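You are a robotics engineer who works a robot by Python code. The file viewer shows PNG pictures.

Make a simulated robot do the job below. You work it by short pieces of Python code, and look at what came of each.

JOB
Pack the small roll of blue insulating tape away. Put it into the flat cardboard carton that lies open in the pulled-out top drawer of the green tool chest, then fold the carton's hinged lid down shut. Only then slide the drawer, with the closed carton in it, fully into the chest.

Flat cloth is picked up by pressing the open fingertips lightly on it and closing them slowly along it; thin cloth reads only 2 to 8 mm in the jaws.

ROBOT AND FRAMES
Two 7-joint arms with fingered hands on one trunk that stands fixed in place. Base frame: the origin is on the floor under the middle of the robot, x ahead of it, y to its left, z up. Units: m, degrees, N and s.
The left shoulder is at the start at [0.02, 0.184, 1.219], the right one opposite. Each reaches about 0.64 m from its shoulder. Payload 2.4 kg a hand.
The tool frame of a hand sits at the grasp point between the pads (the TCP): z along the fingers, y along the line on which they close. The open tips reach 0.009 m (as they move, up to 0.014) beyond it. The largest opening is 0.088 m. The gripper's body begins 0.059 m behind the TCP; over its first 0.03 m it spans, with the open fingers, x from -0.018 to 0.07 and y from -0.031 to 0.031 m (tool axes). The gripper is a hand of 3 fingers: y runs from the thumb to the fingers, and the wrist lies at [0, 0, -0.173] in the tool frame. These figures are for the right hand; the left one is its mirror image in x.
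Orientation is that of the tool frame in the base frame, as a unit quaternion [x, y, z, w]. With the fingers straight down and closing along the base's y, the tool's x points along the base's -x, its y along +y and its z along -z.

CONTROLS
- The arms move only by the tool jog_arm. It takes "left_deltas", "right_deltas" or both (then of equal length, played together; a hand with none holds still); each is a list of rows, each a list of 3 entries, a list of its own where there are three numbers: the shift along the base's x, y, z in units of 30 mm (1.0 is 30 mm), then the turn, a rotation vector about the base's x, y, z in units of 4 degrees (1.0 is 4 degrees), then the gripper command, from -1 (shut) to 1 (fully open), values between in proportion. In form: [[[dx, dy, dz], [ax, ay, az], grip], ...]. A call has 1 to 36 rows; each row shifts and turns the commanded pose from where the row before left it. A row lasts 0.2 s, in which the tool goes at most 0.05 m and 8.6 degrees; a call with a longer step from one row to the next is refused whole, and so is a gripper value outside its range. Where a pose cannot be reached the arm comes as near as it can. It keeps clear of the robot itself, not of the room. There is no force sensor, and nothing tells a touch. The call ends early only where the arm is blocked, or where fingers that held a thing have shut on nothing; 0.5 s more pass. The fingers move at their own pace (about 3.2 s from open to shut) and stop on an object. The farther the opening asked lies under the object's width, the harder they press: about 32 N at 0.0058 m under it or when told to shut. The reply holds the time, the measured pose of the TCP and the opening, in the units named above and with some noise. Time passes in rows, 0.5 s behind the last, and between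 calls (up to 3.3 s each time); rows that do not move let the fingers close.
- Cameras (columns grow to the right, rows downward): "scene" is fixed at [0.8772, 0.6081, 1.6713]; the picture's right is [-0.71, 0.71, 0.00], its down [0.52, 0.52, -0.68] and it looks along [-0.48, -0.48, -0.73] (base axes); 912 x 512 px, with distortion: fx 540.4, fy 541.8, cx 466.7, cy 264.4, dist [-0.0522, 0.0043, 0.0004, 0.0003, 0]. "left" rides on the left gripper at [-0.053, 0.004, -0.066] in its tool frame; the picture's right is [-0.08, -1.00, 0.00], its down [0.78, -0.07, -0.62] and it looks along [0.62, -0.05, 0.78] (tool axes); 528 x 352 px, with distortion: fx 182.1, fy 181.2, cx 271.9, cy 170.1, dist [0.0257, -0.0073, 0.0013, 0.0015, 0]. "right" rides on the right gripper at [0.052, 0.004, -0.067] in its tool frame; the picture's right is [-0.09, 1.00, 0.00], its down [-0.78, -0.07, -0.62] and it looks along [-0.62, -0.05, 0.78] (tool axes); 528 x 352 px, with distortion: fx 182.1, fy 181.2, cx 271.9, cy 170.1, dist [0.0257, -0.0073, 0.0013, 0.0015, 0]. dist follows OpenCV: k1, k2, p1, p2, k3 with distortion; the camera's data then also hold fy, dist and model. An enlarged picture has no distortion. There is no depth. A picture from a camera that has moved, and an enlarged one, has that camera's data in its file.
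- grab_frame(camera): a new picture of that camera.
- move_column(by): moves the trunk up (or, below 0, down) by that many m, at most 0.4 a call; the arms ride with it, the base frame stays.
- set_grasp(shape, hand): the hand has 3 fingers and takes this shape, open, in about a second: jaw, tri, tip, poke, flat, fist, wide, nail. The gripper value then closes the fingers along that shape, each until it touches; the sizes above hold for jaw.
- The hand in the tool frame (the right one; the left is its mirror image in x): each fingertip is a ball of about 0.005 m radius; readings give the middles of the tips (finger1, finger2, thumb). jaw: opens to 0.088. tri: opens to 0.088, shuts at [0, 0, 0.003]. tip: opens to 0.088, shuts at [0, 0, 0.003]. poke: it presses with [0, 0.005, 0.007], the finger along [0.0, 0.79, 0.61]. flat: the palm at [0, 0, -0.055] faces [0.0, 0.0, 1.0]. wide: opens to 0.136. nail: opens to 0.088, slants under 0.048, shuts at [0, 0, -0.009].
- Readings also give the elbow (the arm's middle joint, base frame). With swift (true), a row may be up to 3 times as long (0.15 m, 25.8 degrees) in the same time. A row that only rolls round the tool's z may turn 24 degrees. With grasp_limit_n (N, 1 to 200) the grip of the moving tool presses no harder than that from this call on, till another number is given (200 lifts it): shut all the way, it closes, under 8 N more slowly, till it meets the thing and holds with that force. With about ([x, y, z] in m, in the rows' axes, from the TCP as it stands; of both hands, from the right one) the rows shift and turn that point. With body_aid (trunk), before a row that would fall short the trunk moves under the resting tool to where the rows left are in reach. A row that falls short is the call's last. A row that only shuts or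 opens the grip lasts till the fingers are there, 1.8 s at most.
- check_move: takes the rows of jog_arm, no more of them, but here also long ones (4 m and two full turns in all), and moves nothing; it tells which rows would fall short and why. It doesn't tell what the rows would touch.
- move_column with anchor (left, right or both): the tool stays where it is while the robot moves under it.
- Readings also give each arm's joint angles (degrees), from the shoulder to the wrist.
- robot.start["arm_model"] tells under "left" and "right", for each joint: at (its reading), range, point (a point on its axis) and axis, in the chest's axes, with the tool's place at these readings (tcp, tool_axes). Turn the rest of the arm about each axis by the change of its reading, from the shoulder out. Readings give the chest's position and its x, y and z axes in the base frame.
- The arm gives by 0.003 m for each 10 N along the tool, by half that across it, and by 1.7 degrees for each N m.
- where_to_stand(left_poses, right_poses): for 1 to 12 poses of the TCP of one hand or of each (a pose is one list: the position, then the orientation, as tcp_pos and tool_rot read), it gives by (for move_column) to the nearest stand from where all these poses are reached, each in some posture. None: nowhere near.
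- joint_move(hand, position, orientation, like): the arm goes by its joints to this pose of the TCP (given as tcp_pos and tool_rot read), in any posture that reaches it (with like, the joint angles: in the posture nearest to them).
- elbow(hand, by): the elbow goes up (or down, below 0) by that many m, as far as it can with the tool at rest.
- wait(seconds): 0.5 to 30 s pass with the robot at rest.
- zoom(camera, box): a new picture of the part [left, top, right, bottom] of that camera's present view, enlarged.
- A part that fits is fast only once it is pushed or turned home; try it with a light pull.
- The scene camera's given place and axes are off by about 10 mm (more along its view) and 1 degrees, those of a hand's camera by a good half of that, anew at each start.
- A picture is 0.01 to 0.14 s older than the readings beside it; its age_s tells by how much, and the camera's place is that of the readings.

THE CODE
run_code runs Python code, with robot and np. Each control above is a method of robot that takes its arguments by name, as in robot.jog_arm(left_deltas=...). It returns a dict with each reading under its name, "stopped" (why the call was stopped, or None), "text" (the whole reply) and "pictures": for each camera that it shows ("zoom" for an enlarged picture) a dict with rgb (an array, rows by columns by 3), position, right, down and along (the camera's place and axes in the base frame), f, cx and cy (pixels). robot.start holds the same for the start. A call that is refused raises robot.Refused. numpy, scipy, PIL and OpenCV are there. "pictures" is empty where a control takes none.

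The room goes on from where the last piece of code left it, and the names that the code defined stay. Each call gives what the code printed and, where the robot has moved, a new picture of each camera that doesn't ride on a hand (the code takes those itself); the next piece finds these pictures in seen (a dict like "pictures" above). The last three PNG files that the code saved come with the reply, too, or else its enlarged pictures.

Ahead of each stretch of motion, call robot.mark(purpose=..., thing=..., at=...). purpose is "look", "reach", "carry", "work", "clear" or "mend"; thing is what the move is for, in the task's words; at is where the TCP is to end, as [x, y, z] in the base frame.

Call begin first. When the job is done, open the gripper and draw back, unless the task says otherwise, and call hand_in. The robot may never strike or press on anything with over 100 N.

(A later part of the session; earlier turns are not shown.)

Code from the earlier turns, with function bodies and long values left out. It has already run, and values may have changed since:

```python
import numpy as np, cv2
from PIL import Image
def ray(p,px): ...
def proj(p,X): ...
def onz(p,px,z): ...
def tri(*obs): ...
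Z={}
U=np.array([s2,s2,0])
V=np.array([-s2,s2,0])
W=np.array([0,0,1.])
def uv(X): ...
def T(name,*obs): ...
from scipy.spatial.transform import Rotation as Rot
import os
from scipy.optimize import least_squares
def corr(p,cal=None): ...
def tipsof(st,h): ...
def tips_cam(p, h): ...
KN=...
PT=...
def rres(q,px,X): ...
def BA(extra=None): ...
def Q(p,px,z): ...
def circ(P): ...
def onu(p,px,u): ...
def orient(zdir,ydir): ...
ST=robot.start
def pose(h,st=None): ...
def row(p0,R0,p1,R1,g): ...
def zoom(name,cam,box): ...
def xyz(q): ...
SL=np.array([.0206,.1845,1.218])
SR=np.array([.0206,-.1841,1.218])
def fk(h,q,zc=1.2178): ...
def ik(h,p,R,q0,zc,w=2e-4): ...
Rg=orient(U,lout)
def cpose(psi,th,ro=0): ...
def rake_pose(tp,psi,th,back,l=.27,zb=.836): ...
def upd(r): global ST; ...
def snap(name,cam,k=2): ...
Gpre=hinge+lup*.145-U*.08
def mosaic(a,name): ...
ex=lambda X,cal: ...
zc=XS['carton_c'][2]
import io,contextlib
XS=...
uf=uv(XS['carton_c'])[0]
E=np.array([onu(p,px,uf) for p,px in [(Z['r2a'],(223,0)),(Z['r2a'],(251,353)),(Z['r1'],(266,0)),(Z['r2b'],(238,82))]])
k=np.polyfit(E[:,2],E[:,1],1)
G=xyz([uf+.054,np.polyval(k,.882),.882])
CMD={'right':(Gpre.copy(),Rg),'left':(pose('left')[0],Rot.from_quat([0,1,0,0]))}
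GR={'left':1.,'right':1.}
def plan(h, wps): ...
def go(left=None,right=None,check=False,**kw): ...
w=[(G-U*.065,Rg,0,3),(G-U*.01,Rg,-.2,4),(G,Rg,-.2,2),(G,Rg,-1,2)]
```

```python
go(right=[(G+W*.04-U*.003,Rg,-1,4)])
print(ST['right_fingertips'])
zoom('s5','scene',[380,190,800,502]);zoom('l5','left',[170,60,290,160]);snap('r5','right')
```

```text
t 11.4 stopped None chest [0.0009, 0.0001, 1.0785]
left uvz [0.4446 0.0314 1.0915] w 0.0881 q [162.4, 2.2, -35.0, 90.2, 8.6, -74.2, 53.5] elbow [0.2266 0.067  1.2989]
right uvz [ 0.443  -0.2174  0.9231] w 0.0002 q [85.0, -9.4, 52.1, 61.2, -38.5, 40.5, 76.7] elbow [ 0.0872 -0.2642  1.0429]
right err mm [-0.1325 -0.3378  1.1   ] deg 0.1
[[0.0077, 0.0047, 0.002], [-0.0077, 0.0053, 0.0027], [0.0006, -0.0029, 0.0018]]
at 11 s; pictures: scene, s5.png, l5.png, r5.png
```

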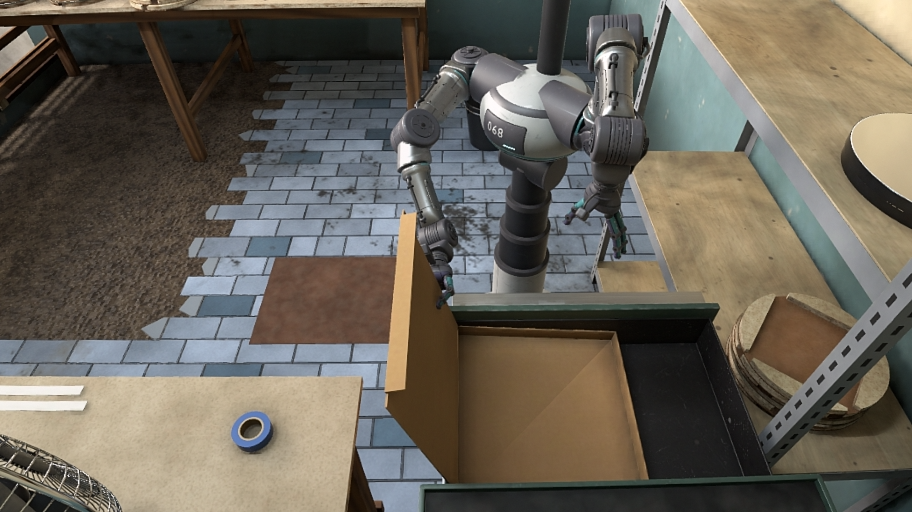

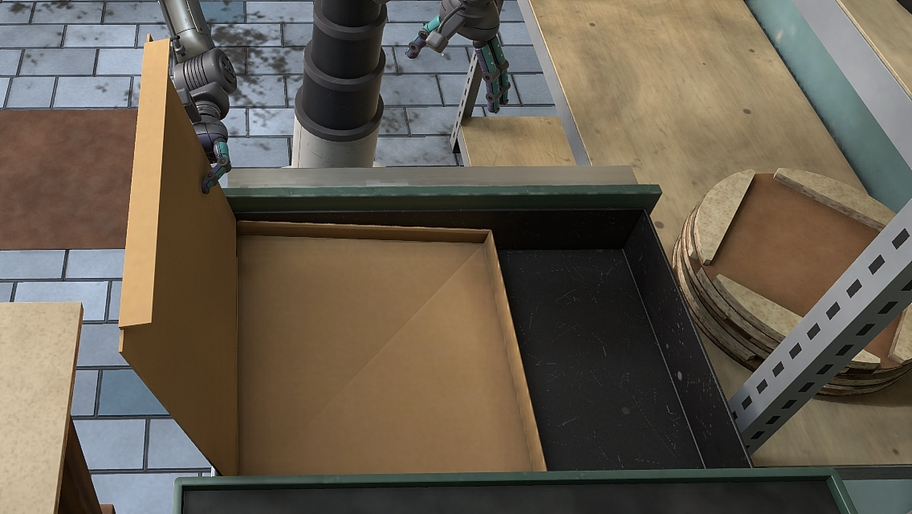

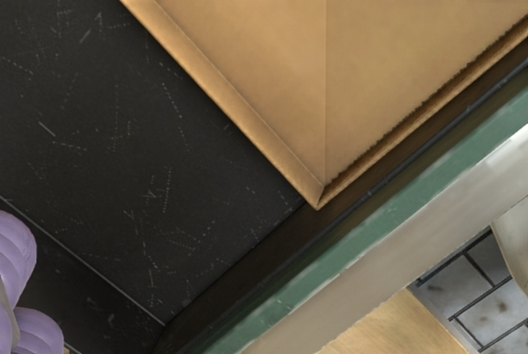

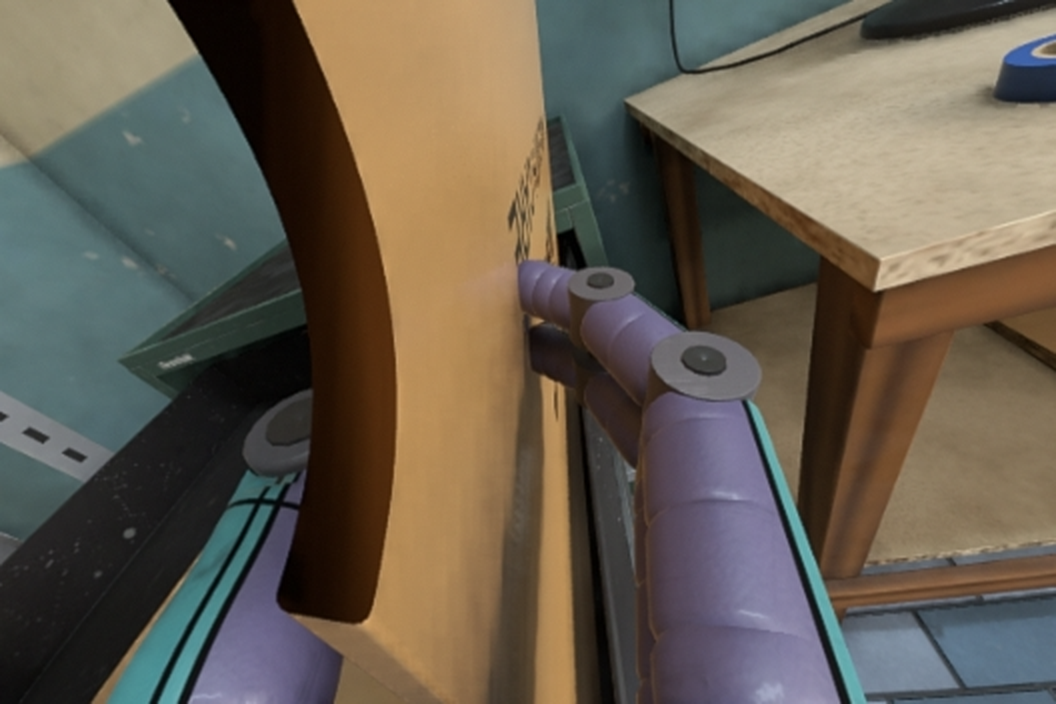

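```python
zc=XS['carton_c'][2];cc=uv(XS['carton_c']);hf=Q(Z['s_lid'],(513,232),zc)
LA=Q(Z['r2d'],(422,156),zc)[0]-cc[0];LB=cc[1]-hf[1];LC=zc-XS['floor_c'][2]
lt=onu(Z['s_lidf'],(349,105),cc[0]);LL=np.hypot(lt[1]-hf[1],lt[2]-zc)
print(LA,LB,LC,LL,'lid far',Q(Z['s_lidb'],(355,345),lt[2]),lt)
O0=xyz([cc[0],hf[1],zc-LC])
def cpt(x,name):
    # x: origin uvz, psi, pitch, roll (deg), hinge angle
    Rc=cpose(*x[3:6]);O=xyz(x[:3]);ph=np.radians(x[6])
    if name[0]=='T': loc=np.array(name[1:],float)
    else: loc=np.array([name[1],name[2]*np.cos(ph),LC+name[2]*np.sin(ph)])
    return O+Rc.apply(loc)
FF=('T',0,LB,LC);HF=('T',0,0,LC);FB=('T',LA,LB,LC);HB=('T',LA,0,LC);LF=('L',0,LL);LBk=('L',LA,LL)
GL=('L',.0535,np.hypot(.8806-zc,-.2184-hf[1]))
def fitc(obs,x0,grip=True,lines=()):
    def f(x):
        r=[]
        for p,px,n in obs: r+=list(rres(corr(p),px,cpt(x,n))[0]/.0015)
        for p,px,n1,n2 in lines:
            o,v=ray(corr(p),px);a=cpt(x,n1);n=np.cross(v,cpt(x,n2)-a);r.append((a-o)@n/np.linalg.norm(n)/.0015)
        if grip: r+=list((cpt(x,GL)-pose('right')[0])/.0015)
        r+=list((x[3:]-np.array(x0[3:]))/20)
        return np.array(r)
    s=least_squares(f,np.array(x0,float),x_scale=[.01]*3+[1]*4);print('fit',s.x,'max res mm',(np.abs(s.fun).max()*1.5).round(1));return s.x
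xc0=np.r_[uv(O0),0,0,0,106]
fitc([(Z['s3'],(494,228),FF),(Z['s3'],(241,230),HF),(Z['s3'],(146,47),LF),(Z['s3'],(117,346),LBk),(Z['l3'],(273,233),FF)],xc0,grip=False)
xc=fitc([(Z['s5'],(491,230),FF),(Z['s5'],(237,221),HF),(Z['s5'],(149,34),LF),(Z['s5'],(120,351),LBk),(Z['l5'],(318,209),FF)],xc0,lines=[(Z['s5'],(546,470),FF,FB),(Z['s5'],(238,474),HF,HB)])
for n in [('T',0,0,0),('T',LA,0,0),('T',0,LB,0),('T',LA,LB,0),LF,LBk]: print(n,uv(cpt(xc,n)))
```

```text
0.3342742244449747 0.3302132852911177 0.03242441926977968 0.33915234425579954 lid far [ 0.7275 -0.2639  1.0649] [ 0.3921 -0.2643  1.0649]
fit [  0.39    -0.1732   0.7041  -0.0601   0.1599  -0.0308 106.9183] max res mm 0.9
fit [  0.38    -0.1815   0.7487  -0.1367   3.0449  -4.3232 108.9829] max res mm 1.2
('T', 0, 0, 0) [ 0.38   -0.1815  0.7487]
('T', np.float64(0.3342742244449747), 0, 0) [ 0.7138 -0.1823  0.731 ]
('T', 0, np.float64(0.3302132852911177), 0) [0.3794 0.1478 0.7239]
('T', np.float64(0.3342742244449747), np.float64(0.3302132852911177), 0) [0.7132 0.147  0.7061]
('L', 0, np.float64(0.33915234425579954)) [ 0.3989 -0.2649  1.1087]
('L', np.float64(0.3342742244449747), np.float64(0.33915234425579954)) [ 0.7327 -0.2657  1.0909]
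at 11 s; pictures: none, as the robot has not moved
```

```python
def rotv(ax,deg): return Rot.from_rotvec(np.array(ax)*np.radians(deg))
go(right=[(G+W*.055,rotv(V,-3)*Rg,-1,3),(G+W*.08,rotv(V,-3.5)*Rg,-1,3)])
print(ST['right_fingertips'])
zoom('s6','scene',[380,180,800,492]);zoom('l6','left',[170,60,290,160]);snap('r6','right')
```

```text
t 13.0 stopped None chest [0.0008, 0.0, 1.0785]
left uvz [0.4446 0.0313 1.0915] w 0.0881 q [162.4, 2.2, -35.0, 90.2, 8.6, -74.2, 53.5] elbow [0.2266 0.067  1.2989]
right uvz [ 0.4452 -0.2175  0.9617] w 0.0002 q [89.9, -8.2, 54.3, 65.3, -36.3, 42.1, 75.1] elbow [ 0.0876 -0.2689  1.0618]
right err mm [-0.9405 -0.4086 -0.3   ] deg 0.3
[[0.0077, 0.0047, 0.002], [-0.0077, 0.0053, 0.0027], [0.0006, -0.0029, 0.0018]]
at 13 s; pictures: scene, s6.png, l6.png, r6.png
```

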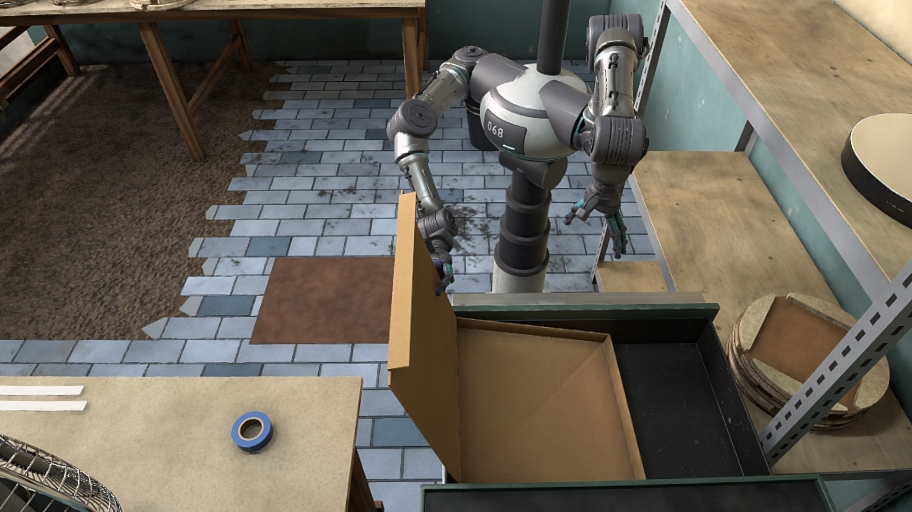

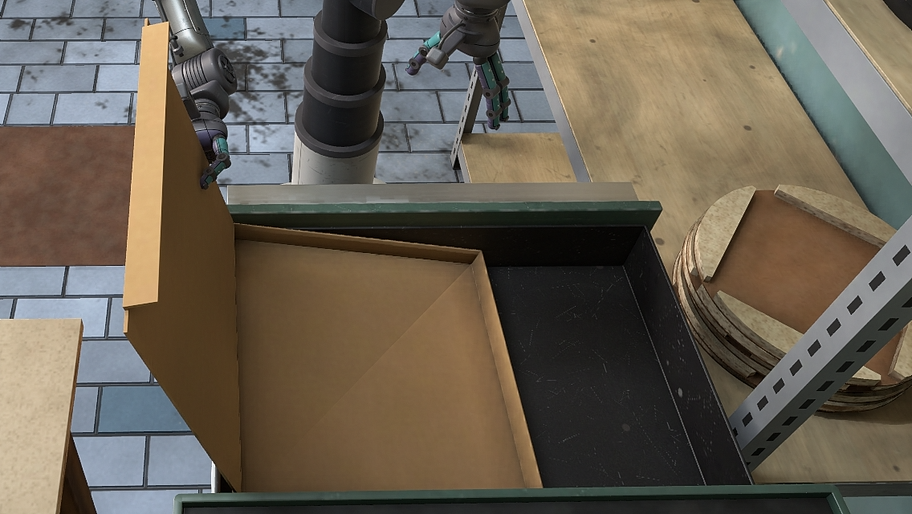

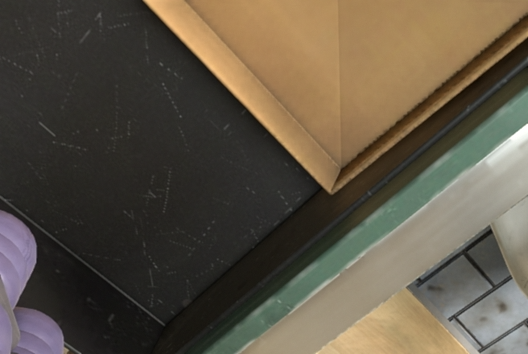

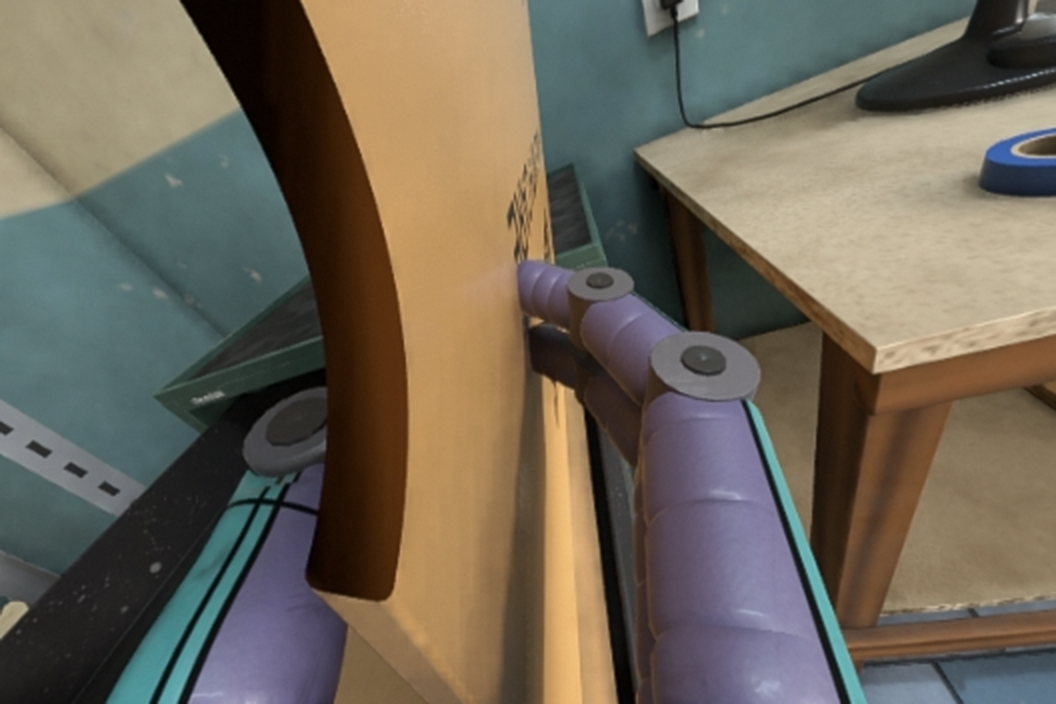

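```python
def show(x):
    for nm,n in [('hinge front',('T',0,0,0)),('hinge far',('T',LA,0,0)),('free front',('T',0,LB,0)),('free far',('T',LA,LB,0)),('lid front',LF),('lid far',LBk)]: print(nm,uv(cpt(x,n)))
xc=fitc([(Z['s6'],(482,250),FF),(Z['s6'],(234,224),HF),(Z['s6'],(146,19),LF),(Z['s6'],(125,333),LBk),(Z['l6'],(332,194),FF)],xc,lines=[(Z['s6'],(542,487),FF,FB),(Z['s6'],(241,491),HF,HB)])
show(xc)
print('fan base',[Q(Z['r6'],np.array(px)/2,.8396) for px in [(858,108),(950,110),(1050,92)]])
```

```text
fit [  0.3869  -0.1897   0.7856   1.04     1.4825 -12.3209 116.2338] max res mm 1.3
hinge front [ 0.3869 -0.1897  0.7856]
hinge far [ 0.721  -0.1836  0.777 ]
free front [0.3792 0.1328 0.7152]
free far [0.7133 0.1389 0.7066]
lid front [ 0.3976 -0.2641  1.1464]
lid far [ 0.7317 -0.2581  1.1378]
fan base [array([ 0.9304, -0.5763,  0.8396]), array([ 0.8185, -0.588 ,  0.8396]), array([ 0.7812, -0.6337,  0.8396])]
at 13 s; pictures: none, as the robot has not moved
```

```python
Rl=rotv(W,-.7)*rotv(V,-4.5)*Rg
go(right=[(G+W*.11,Rl,-1,3),(G+W*.19,Rl,-1,7)])
print(ST['right_fingertips'])
zoom('s7','scene',[360,110,780,492]);zoom('l7','left',[190,20,330,150]);snap('r7','right')
```

```text
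t 15.5 stopped None chest [0.0009, 0.0001, 1.0785]
left uvz [0.4446 0.0314 1.0914] w 0.0881 q [162.4, 2.2, -35.0, 90.2, 8.6, -74.2, 53.5] elbow [0.2266 0.067  1.2989]
right uvz [ 0.446  -0.2175  1.0718] w 0.0002 q [107.7, -4.8, 59.2, 75.1, -19.7, 37.6, 67.8] elbow [ 0.0759 -0.2797  1.1387]
right err mm [-0.092  -0.4086 -0.2   ] deg 0.2
[[0.0083, 0.0037, 0.0028], [-0.0082, 0.0067, 0.0028], [0.0006, -0.0029, 0.0018]]
at 15 s; pictures: scene, s7.png, l7.png, r7.png
```

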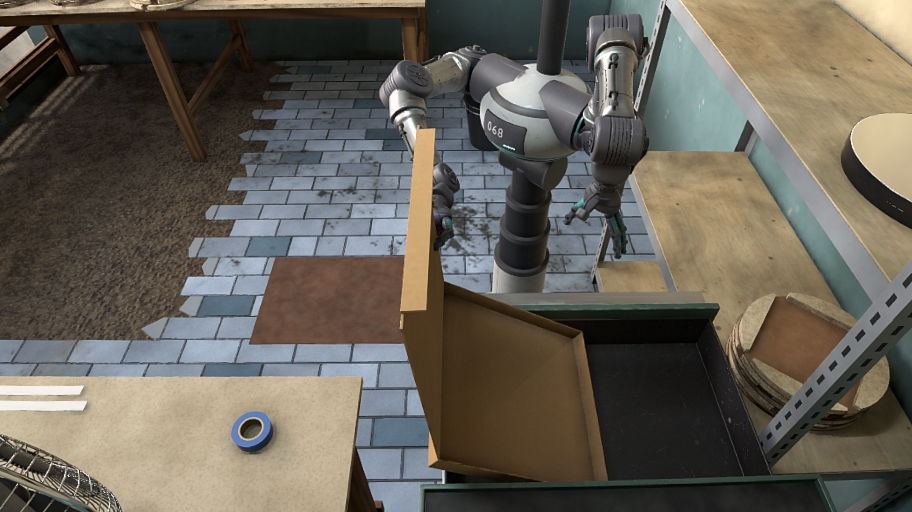

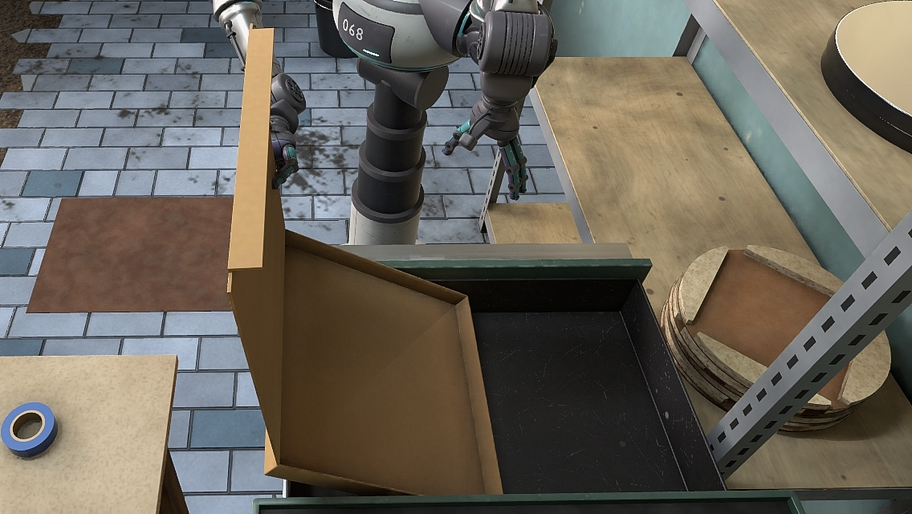

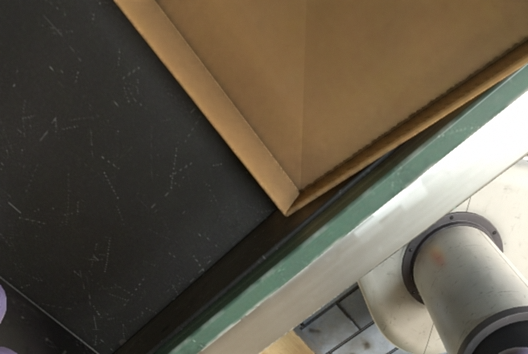

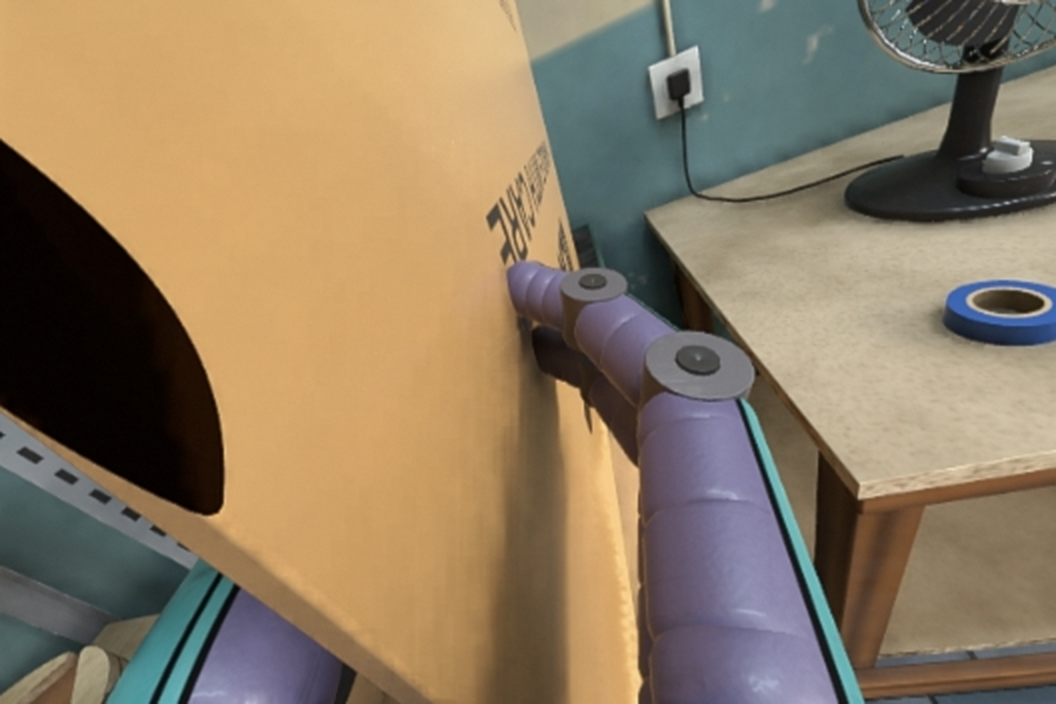

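```python
xc=fitc([(Z['s7'],(468,296),FF),(Z['s7'],(286,230),HF),(Z['s7'],(277,464),HB),(Z['s7'],(266,474),('T',LA,0,0)),(Z['s7'],(229,292),LBk),(Z['l7'],(285,216),FF)],xc,lines=[(Z['s7'],(502,493),FF,FB),(Z['s7'],(420,494),HB,FB),(Z['s7'],(249,30),LF,LBk)])
show(xc)
```

```text
fit [  0.3837  -0.221    0.8965  -0.6362   2.605  -30.4533 125.1817] max res mm 2.5
hinge front [ 0.3837 -0.221   0.8965]
hinge far [ 0.7176 -0.2247  0.8813]
free front [0.3792 0.0638 0.7293]
free far [0.7131 0.0601 0.7141]
lid front [ 0.4002 -0.2327  1.262 ]
lid far [ 0.7341 -0.2364  1.2469]
at 15 s; pictures: none, as the robot has not moved
```

```python
def column(by,anchor=None):
    z0=ST['chest position'][2]
    r=upd(robot.move_column(by=float(by),**({'anchor':anchor} if anchor else {})))
    dz=r['chest position'][2]-z0
    for h in CMD:
        if anchor not in (h,'both'): CMD[h]=(CMD[h][0]+W*dz,CMD[h][1])
    if r['stopped']: print(r['text'])
robot.mark(purpose='carry',thing='cardboard carton (to draw the tape near with it)',at=list(map(float,xyz([.29,-.53,1.2]))))
column(.15)
go(right=[(xyz([.43,-.29,1.225]),rotv(W,-8)*rotv(V,2)*rotv(U,14)*Rg,-1,8)])
print(ST['right_fingertips'])
zoom('s8','scene',[270,30,690,470]);snap('l8','left');snap('r8','right')
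```

```text
t 17.9 stopped None chest [0.0005, -0.0002, 1.2291]
left uvz [0.444  0.0315 1.2406] w 0.0881 q [162.2, 2.1, -35.0, 90.3, 8.8, -74.1, 53.4] elbow [0.2281 0.0666 1.449 ]
right uvz [ 0.4468 -0.2162  1.2209] w 0.0002 q [107.6, -4.6, 59.3, 75.2, -19.8, 37.6, 67.7] elbow [ 0.0726 -0.2792  1.2892]
t 19.8 stopped None chest [0.0006, -0.0003, 1.2292]
left uvz [0.4439 0.0313 1.2411] w 0.0881 q [162.3, 2.1, -35.0, 90.2, 8.8, -74.1, 53.4] elbow [0.2281 0.0666 1.449 ]
right uvz [ 0.4301 -0.2891  1.225 ] w 0.0002 q [110.1, 4.0, 59.4, 76.6, -7.4, 30.9, 70.8] elbow [ 0.0496 -0.3005  1.3002]
right err mm [0.1331 0.864  0.    ] deg 0.1
[[0.0078, 0.0036, 0.0029], [-0.008, 0.0071, 0.0032], [0.0006, -0.0029, 0.0018]]
at 20 s; pictures: scene, s8.png, l8.png, r8.png
```

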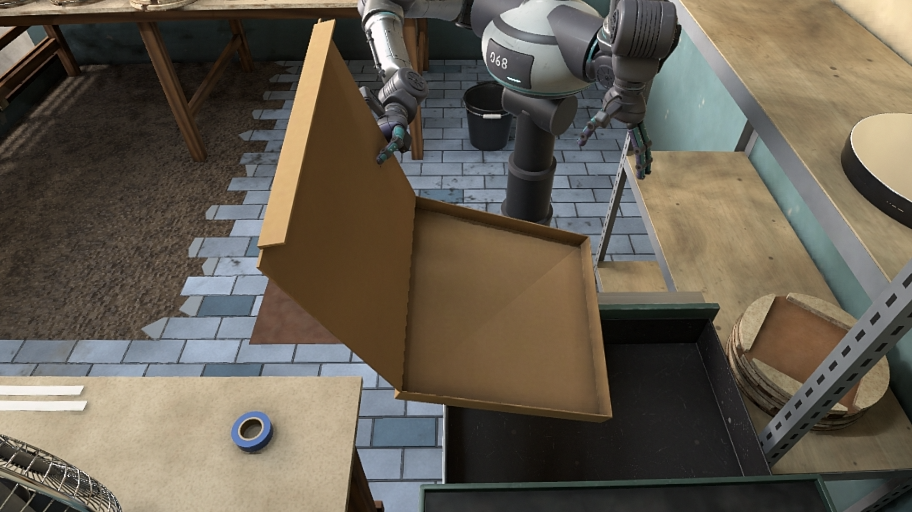

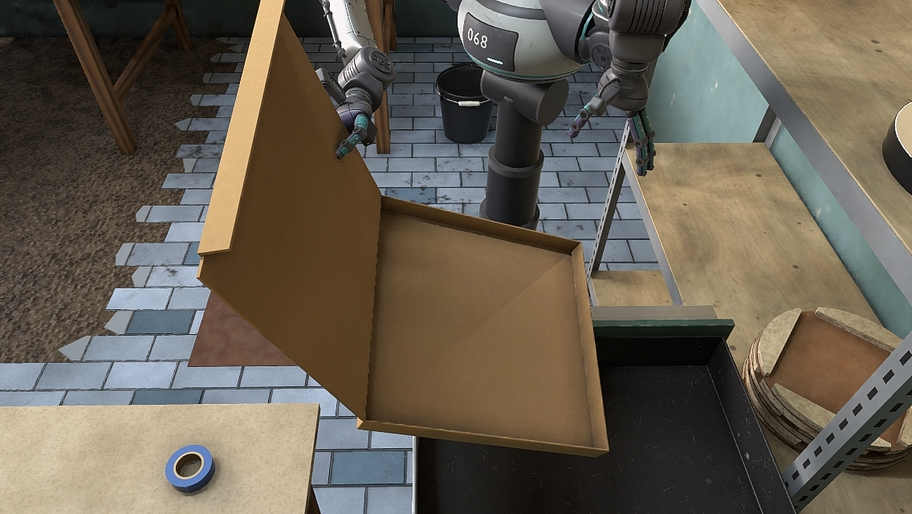

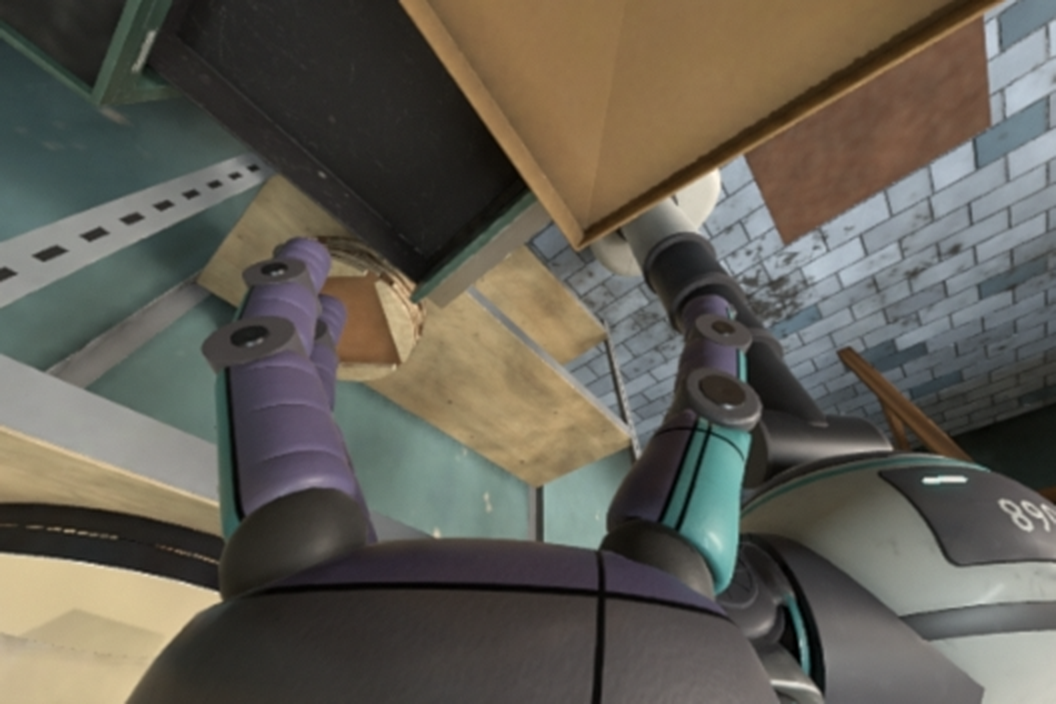

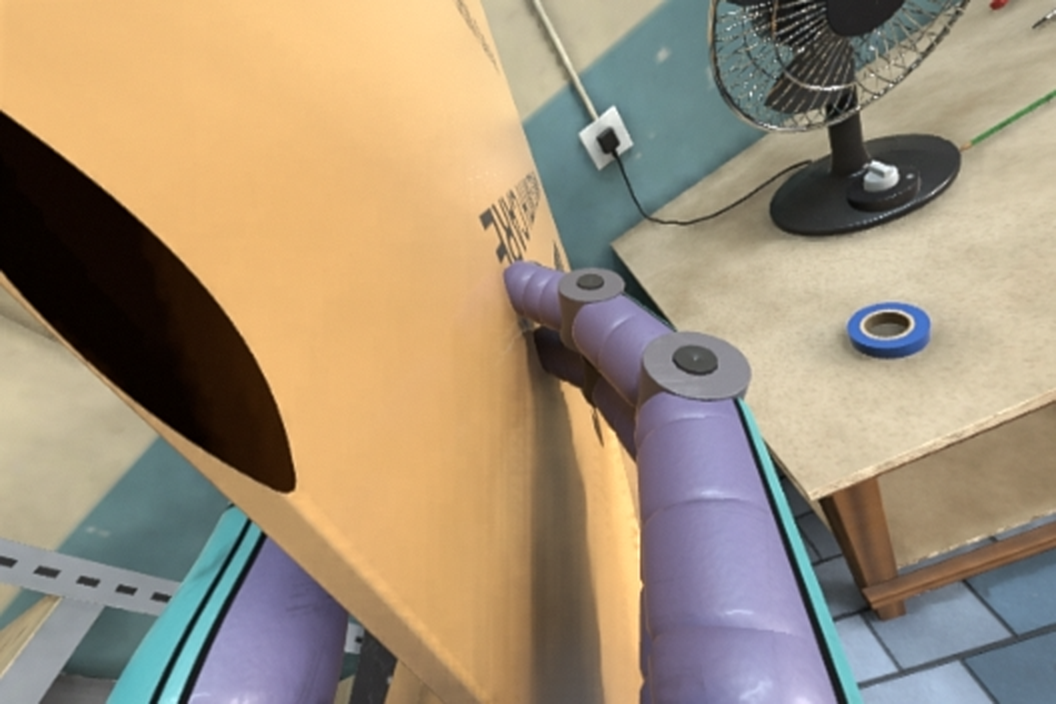

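```python
xc=fitc([(Z['s8'],(581,242),FF),(Z['s8'],(382,196),HF),(Z['s8'],(363,419),HB),(Z['s8'],(608,451),FB),(Z['s8'],(198,276),LBk),(Z['l8'],(578/2,250/2),FF)],xc)
show(xc)
def inhand(x):
    Rc=cpose(*x[3:6]);ph=np.radians(x[6]);Rl_=Rc*Rot.from_matrix(np.c_[[0,np.cos(ph),np.sin(ph)],[0,-np.sin(ph),np.cos(ph)],[1,0,0]])
    print('lid in tool frame, rotvec deg',np.degrees((pose('right')[1].inv()*Rl_).as_rotvec()))
inhand(xc)
a=[zoom('r8a','right',[405,135,485,195]),zoom('r8b','right',[380,220,450,275])];mosaic(a,'m.png');os.remove('r8a.png');os.remove('r8b.png')
print('fan base',[Q(Z['r8'],np.array(px)/2,.8396) for px in [(772,220),(810,235),(880,220),(960,165)]])
print('fan cage',uv(tri((corr(Z['r8']),(712/2,50/2)),(corr(Z['r7']),(858/2,0)))[0]),uv(tri((corr(Z['r8']),(830/2,124/2)),(corr(Z['r7']),(980/2,70/2)))[0]))
```

```text
fit [  0.341   -0.2588   1.0647  -1.8182  12.2272 -19.7045 124.3153] max res mm 2.3
hinge front [ 0.341  -0.2588  1.0647]
hinge far [ 0.6675 -0.2692  0.9939]
free front [0.3273 0.0526 0.9559]
free far [0.6538 0.0423 0.8851]
lid front [ 0.4146 -0.3358  1.4153]
lid far [ 0.7411 -0.3462  1.3445]
lid in tool frame, rotvec deg [  1.8115 -11.8451 -16.2268]
fan base [array([ 0.9293, -0.5756,  0.8396]), array([ 0.8482, -0.5798,  0.8396]), array([ 0.8021, -0.6388,  0.8396]), array([ 0.8159, -0.7474,  0.8396])]
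fan cage [ 1.0775 -0.6461  1.0676] [ 0.8495 -0.6336  0.9752]
at 20 s; pictures: m.png
```

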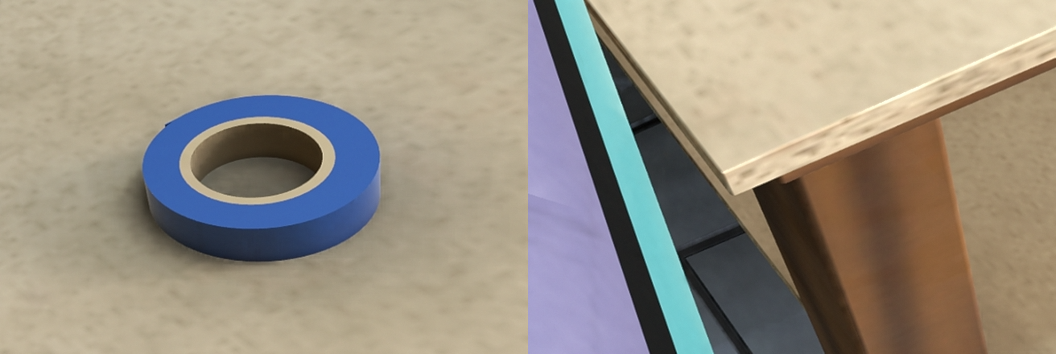

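```python
PT['bench_c']+= [(Z['r8b'],(722-528,175)),(Z['r3'],(905/2,167/2)),(Z['r6'],(875/2,348/2)),(Z['r7'],(860/2,484/2))]
PT['bench_b']+= [(Z['r6'],(635/2,150/2)),(Z['r8'],(611/2,244/2))]
PT['tape0']=[(Z['s_tape'],(308.5,269)),(Z['r8a'],(256,160))]
with contextlib.redirect_stdout(io.StringIO()) as buf: XS=BA(lambda X,c:ex(X,c)+[(X['tape0'][2]-.019-X['bench_c'][2])/.001])
print(buf.getvalue().replace('np.float64',''))
zoom('s8b','scene',[270,30,690,470]);print(np.abs(Z['s8b']['rgb'].astype(int)-Z['s8']['rgb']).max(2).clip(30,None).mean()-30);os.remove('s8b.png')
a=[zoom('s8c','scene',[290,5,370,55]),zoom('s8d','scene',[350,100,450,210])];mosaic(a,'m.png');os.remove('s8c.png');os.remove('s8d.png')
```

```text
kn scene 0.8; kn scene 1.3; kn scene 1.4; kn scene 0.5; kn scene 0.9; kn scene 0.3; kn left 0.4; kn left 0.8; kn left 0.4; kn right 0.3; kn right 0.8; kn right 0.9; kn scene 1.3; 
 carton_c [0.3921 0.1565 0.7381] [(0.2), (1.6), (1.2)]
 front_o [0.3614 0.3543 0.8214] [(0.1), (1.0), (0.8)]
 front_i [0.3722 0.3558 0.8181] [(0.3), (1.8), (0.8)]
 handle_c [0.3262 0.3312 0.8175] [(0.3), (1.8), (1.5)]
 floor_c [0.3781 0.3408 0.7057] [(0.3), (1.8), (2.2)]
 wall_c [0.3774 0.3417 0.7924] [(0.4), (0.9), (1.7)]
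 chest_c [0.7354 0.3786 0.8588] [(0.3), (1.3), (0.6)]
 strip1 [ 0.5552 -0.8408  0.8434] [(0.4), (1.4)]
 strip2 [ 0.6029 -0.8212  0.8432] [(0.3), (1.3)]
 bench_c [ 0.5349 -0.3505  0.8403] [(0.1), (0.9), (0.4), (1.2), (0.8), (0.9)]
 handle_r [ 0.3273 -0.1915  0.8174] [(0.4), (0.6), (0.4), (0.6)]
 F_mat1 [-0.5775 -0.9628  0.0019] [(0.4), (2.0), (0.4)]
 F_mat2 [-0.1273 -0.9613  0.0019] [(0.1), (0.5)]
 F_t1 [-0.583  -0.9155  0.0021] [(0.2), (1.3)]
 F_t2 [-0.5852 -1.0997  0.0015] [(0.8), (1.6), (2.6)]
 F_t3 [-0.3654 -0.9967  0.0019] [(0.1), (0.4)]
 F_t4 [-0.5831 -0.4627  0.002 ] [(0.1), (0.5)]
 chest_l [ 0.7352 -0.2388  0.8588] [(0.1), (0.5)]
 bench_b [ 1.1889 -0.3504  0.8401] [(1.1), (0.7), (1.3), (1.0)]
 tape0 [ 0.6435 -0.5152  0.8594] [(0.1), (0.3)]
scene [9.35   1.0581 2.8899] [0.6829 0.9868 0.3763]
left [ 5.3102  7.9961 -5.8908] [-0.2663  0.7244  0.1255]
right [ 6.6674  1.9572 12.104 ] [-0.0616 -0.0608 -0.3347]

0.0
at 20 s; pictures: m.png
```

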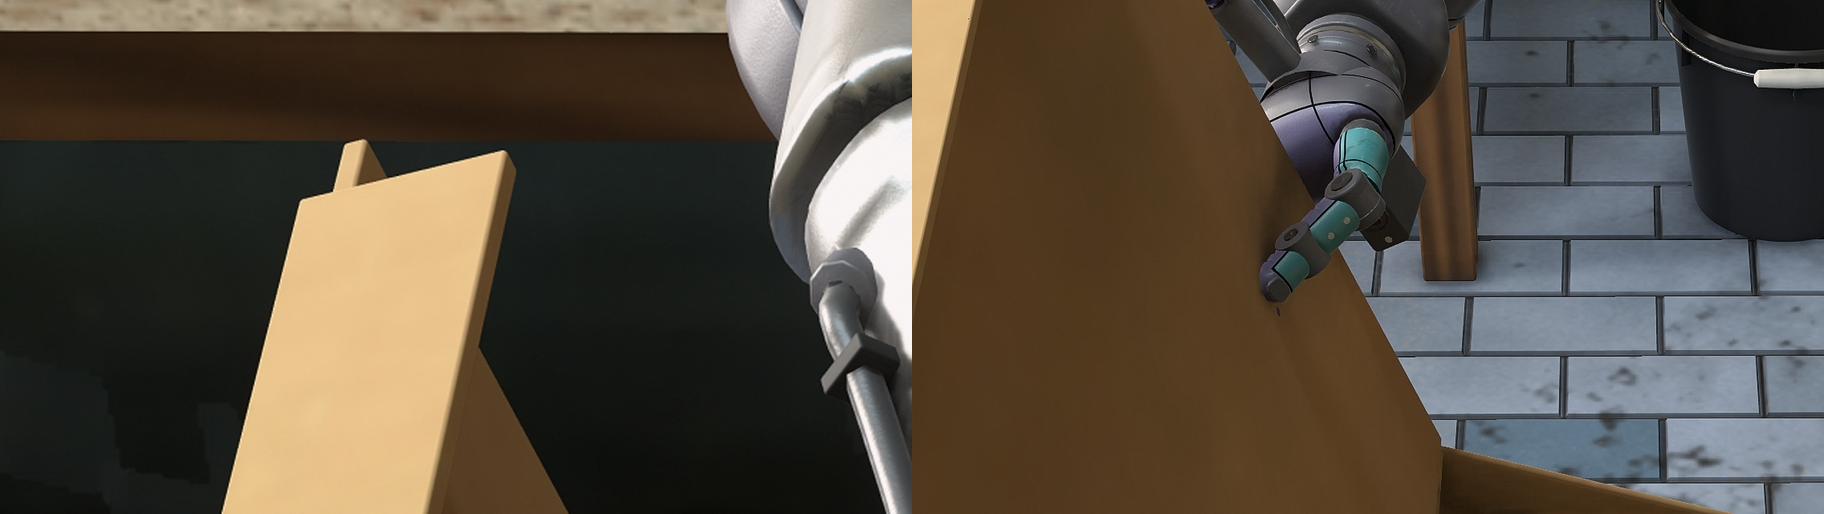

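```python
ZB=XS['bench_c'][2];tape=XS['tape0'].copy();tape[2]=ZB+.0095
FB0=('T',LA,LB,0);HB0=('T',LA,0,0);FF0=('T',0,LB,0);HF0=('T',0,0,0)
def hand_for(x,pt,target,psi,th,ro):
    # hand pose that puts carton point pt at target (uvz) with this attitude, the carton riding as now
    p,R=pose('right');dR=cpose(psi,th,ro)*cpose(*x[3:6]).inv()
    return xyz(target)+dR.apply(p-cpt(x,pt)),dR*R
def wd(h,p,R,zc=None):
    s=(SR if h=='right' else SL).copy();s[2]=zc or ST['chest position'][2];return round(float(np.linalg.norm(p+R.apply([0,0,-.173])-s)),3)
def sim(h,wps,x=None,step=3):
    rows,_,_=plan(h,wps);p,R=CMD[h];p0,R0=pose(h);q=np.array(ST[h+'_joint angles']);zc=ST['chest position'][2]
    for i,r in enumerate(rows):
        p=p+np.array(r[0])*.03;R=Rot.from_rotvec(np.radians(np.array(r[1])*4))*R;q,e=ik(h,p,R,q,zc)
        if i%step==step-1 or i==len(rows)-1:
            s=''
            if x is not None: s=' '.join(nm+str(uv(p+(R*R0.inv()).apply(cpt(x,n)-p0)).round(3)) for nm,n in [('FB',FB0),('FF',FF0),('HB',HB0),('LB',LBk)])
            else: s='elbow '+str(uv(fk(h,q,zc)[2][3]).round(3))
            print(i,uv(p).round(3),wd(h,p,R),q.round(0),round(e,3),s)
w1=hand_for(xc,FB0,[.70,-.25,.905],-35,14,-20);w2=hand_for(xc,FB0,[.725,-.56,.89],-68,15,-20)
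wr=[(*w1,-1,8),(*w2,-1,9)]
sim('right',wr,xc)
def head(psi,dip): 
    a=np.radians(45+psi);d=np.radians(dip);return orient([np.cos(a)*np.cos(d),np.sin(a)*np.cos(d),-np.sin(d)],[-np.sin(a),np.cos(a),0])
wl=[(xyz([.45,.0,1.13]),head(-55,45),1,8),(xyz([.45,-.07,.94]),head(-62,3),1,9)]
sim('left',wl)
go(left=wl,right=wr,check=True)
for psi in [-64,-70,-76]:
  for th,ro in [(15,-20),(25,-12),(30,-4),(35,-4),(40,-4)]:
    e=np.array([np.cos(np.radians(psi)),np.sin(np.radians(psi)),0]);C=uv(tape)+e*.065;C[2]=ZB
    print(psi,th,ro,[wd('right',*hand_for(xc,('T',LA,l,0),C,psi,th,ro)) for l in [.24,.27]],end=' | ')
  print()
```

```text
2 [ 0.397 -0.335  1.236] 0.374 [117.   8.  54.  85.   6.  42.  66.] 0.0 FB[ 0.682 -0.059  0.893] FF[0.367 0.021 0.967] HB[ 0.63  -0.366  1.002] LB[ 0.69  -0.458  1.351]
5 [ 0.363 -0.38   1.246] 0.364 [122.  11.  51.  90.  16.  50.  63.] 0.0 FB[ 0.698 -0.17   0.9  ] FF[ 0.408 -0.024  0.979] HB[ 0.582 -0.46   1.009] LB[ 0.624 -0.563  1.358]
8 [ 0.341 -0.421  1.252] 0.37 [123.  11.  49.  87.  25.  56.  59.] 0.0 FB[ 0.709 -0.283  0.904] FF[ 0.456 -0.081  0.985] HB[ 0.536 -0.543  1.013] LB[ 0.559 -0.654  1.361]
11 [ 0.34  -0.452  1.248] 0.396 [120.   6.  48.  75.  33.  60.  55.] 0.0 FB[ 0.727 -0.386  0.899] FF[ 0.517 -0.139  0.982] HB[ 0.508 -0.608  1.008] LB[ 0.51  -0.724  1.355]
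14 [ 0.34  -0.484  1.244] 0.428 [113.   0.  48.  58.  40.  63.  48.] 0.0 FB[ 0.73  -0.49   0.894] FF[ 0.572 -0.209  0.979] HB[ 0.474 -0.668  1.003] LB[ 0.455 -0.783  1.35 ]
16 [ 0.339 -0.505  1.241] 0.452 [106.  -6.  48.  38.  45.  62.  39.] 0.0 FB[ 0.725 -0.56   0.89 ] FF[ 0.604 -0.261  0.977] HB[ 0.448 -0.703  0.999] LB[ 0.416 -0.817  1.346]
2 [0.447 0.02  1.2  ] 0.308 [170.   6. -33. 110.  16. -47.  43.] 0.0 elbow [0.217 0.099 1.458]
5 [0.449 0.008 1.158] 0.259 [170.  11. -36. 125.  54. -26.  -2.] 0.0 elbow [0.232 0.117 1.454]
8 [ 0.45  -0.008  1.109] 0.232 [159.  21. -37. 133. 113. -38. -70.] 0.0 elbow [0.287 0.118 1.424]
11 [ 0.45  -0.031  1.046] 0.248 [135.  36. -25. 128. 126. -62. -95.] 0.0 elbow [0.357 0.118 1.344]
14 [ 0.45  -0.054  0.982] 0.306 [ 102.   44.   -4.  110.  124.  -80. -102.] 0.0 elbow [0.385 0.111 1.24 ]
16 [ 0.45 -0.07  0.94] 0.36 [ 80.  39.   9.  91. 124. -90. -99.] 0.0 elbow [0.377 0.091 1.171]
every row is in reach
left fingertips at the last pose, as now bent (base frame): [[0.385, 0.314, 0.948], [0.384, 0.314, 0.932], [0.356, 0.219, 0.94]]
right fingertips at the last pose, as now bent (base frame): [[0.597, -0.125, 1.246], [0.598, -0.121, 1.23], [0.6, -0.117, 1.242]]
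-64 15 -20 [0.459, 0.444] | -64 25 -12 [0.48, 0.467] | -64 30 -4 [0.48, 0.467] | -64 35 -4 [0.507, 0.496] | -64 40 -4 [0.539, 0.528] | 
-70 15 -20 [0.465, 0.444] | -70 25 -12 [0.475, 0.457] | -70 30 -4 [0.47, 0.452] | -70 35 -4 [0.494, 0.478] | -70 40 -4 [0.522, 0.507] | 
-76 15 -20 [0.477, 0.454] | -76 25 -12 [0.477, 0.455] | -76 30 -4 [0.467, 0.445] | -76 35 -4 [0.487, 0.466] | -76 40 -4 [0.511, 0.492] |
at 20 s; pictures: scene
```

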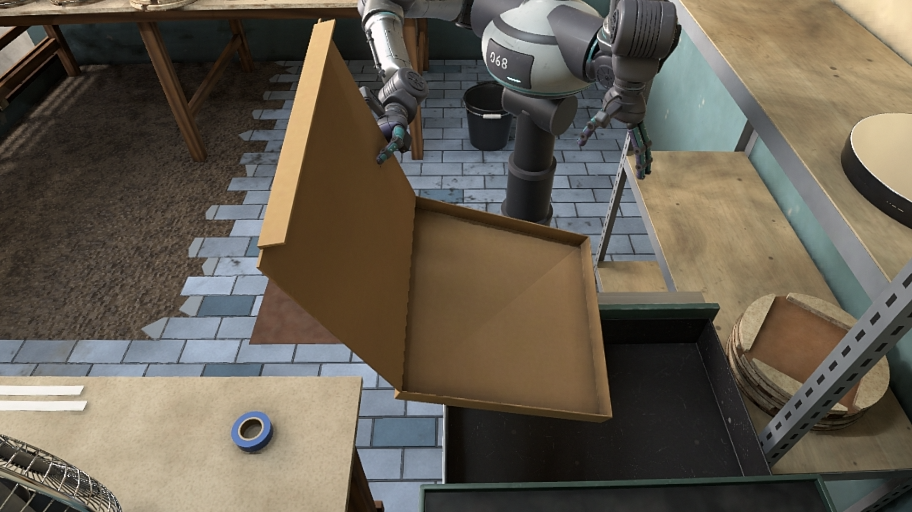

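```python
w1=hand_for(xc,FB0,[.70,-.25,.915],-35,13,-19);w2=hand_for(xc,FB0,[.722,-.562,.905],-70,14,-18)
wr=[(*w1,-1,8),(*w2,-1,9)]
robot.mark(purpose='carry',thing='cardboard carton, over the tape',at=list(map(float,w2[0])))
def ride(x,p0,R0):
    p,R=pose('right');dR=R*R0.inv();x=x.copy();x[:3]=uv(p+dR.apply(xyz(x[:3])-p0));x[3:6]=(dR*cpose(*x[3:6])).as_euler('ZYX',degrees=True)-[45,0,0];return x
p0,R0=pose('right');go(left=wl,right=wr);xc=ride(xc,p0,R0);print(xc)
print(ST['right_fingertips'])
zoom('s9','scene',[0,130,450,512]);snap('l9','left');snap('r9','right')
```

```text
t 23.7 stopped None chest [0.0004, -0.0003, 1.2295]
left uvz [ 0.4484 -0.0707  0.9406] w 0.0881 q [78.6, 44.0, 15.5, 91.1, 118.7, -85.0, -101.7] elbow [0.376  0.1083 1.1712]
right uvz [ 0.3257 -0.4876  1.2399] w 0.0002 q [110.2, -3.6, 48.5, 50.6, 42.9, 71.1, 47.1] elbow [ 0.073  -0.2837  1.2918]
left err mm [-1.5529 -0.7107  0.6   ] deg 0.1
right err mm [-0.3902  0.4048 -1.5443] deg 0.3
[  0.3235  -0.3881   1.0829 -69.8111  13.7884 -18.145  124.3153]
[[0.0078, 0.0036, 0.0029], [-0.008, 0.0071, 0.0032], [0.0006, -0.0029, 0.0018]]
at 24 s; pictures: scene, s9.png, l9.png, r9.png
```

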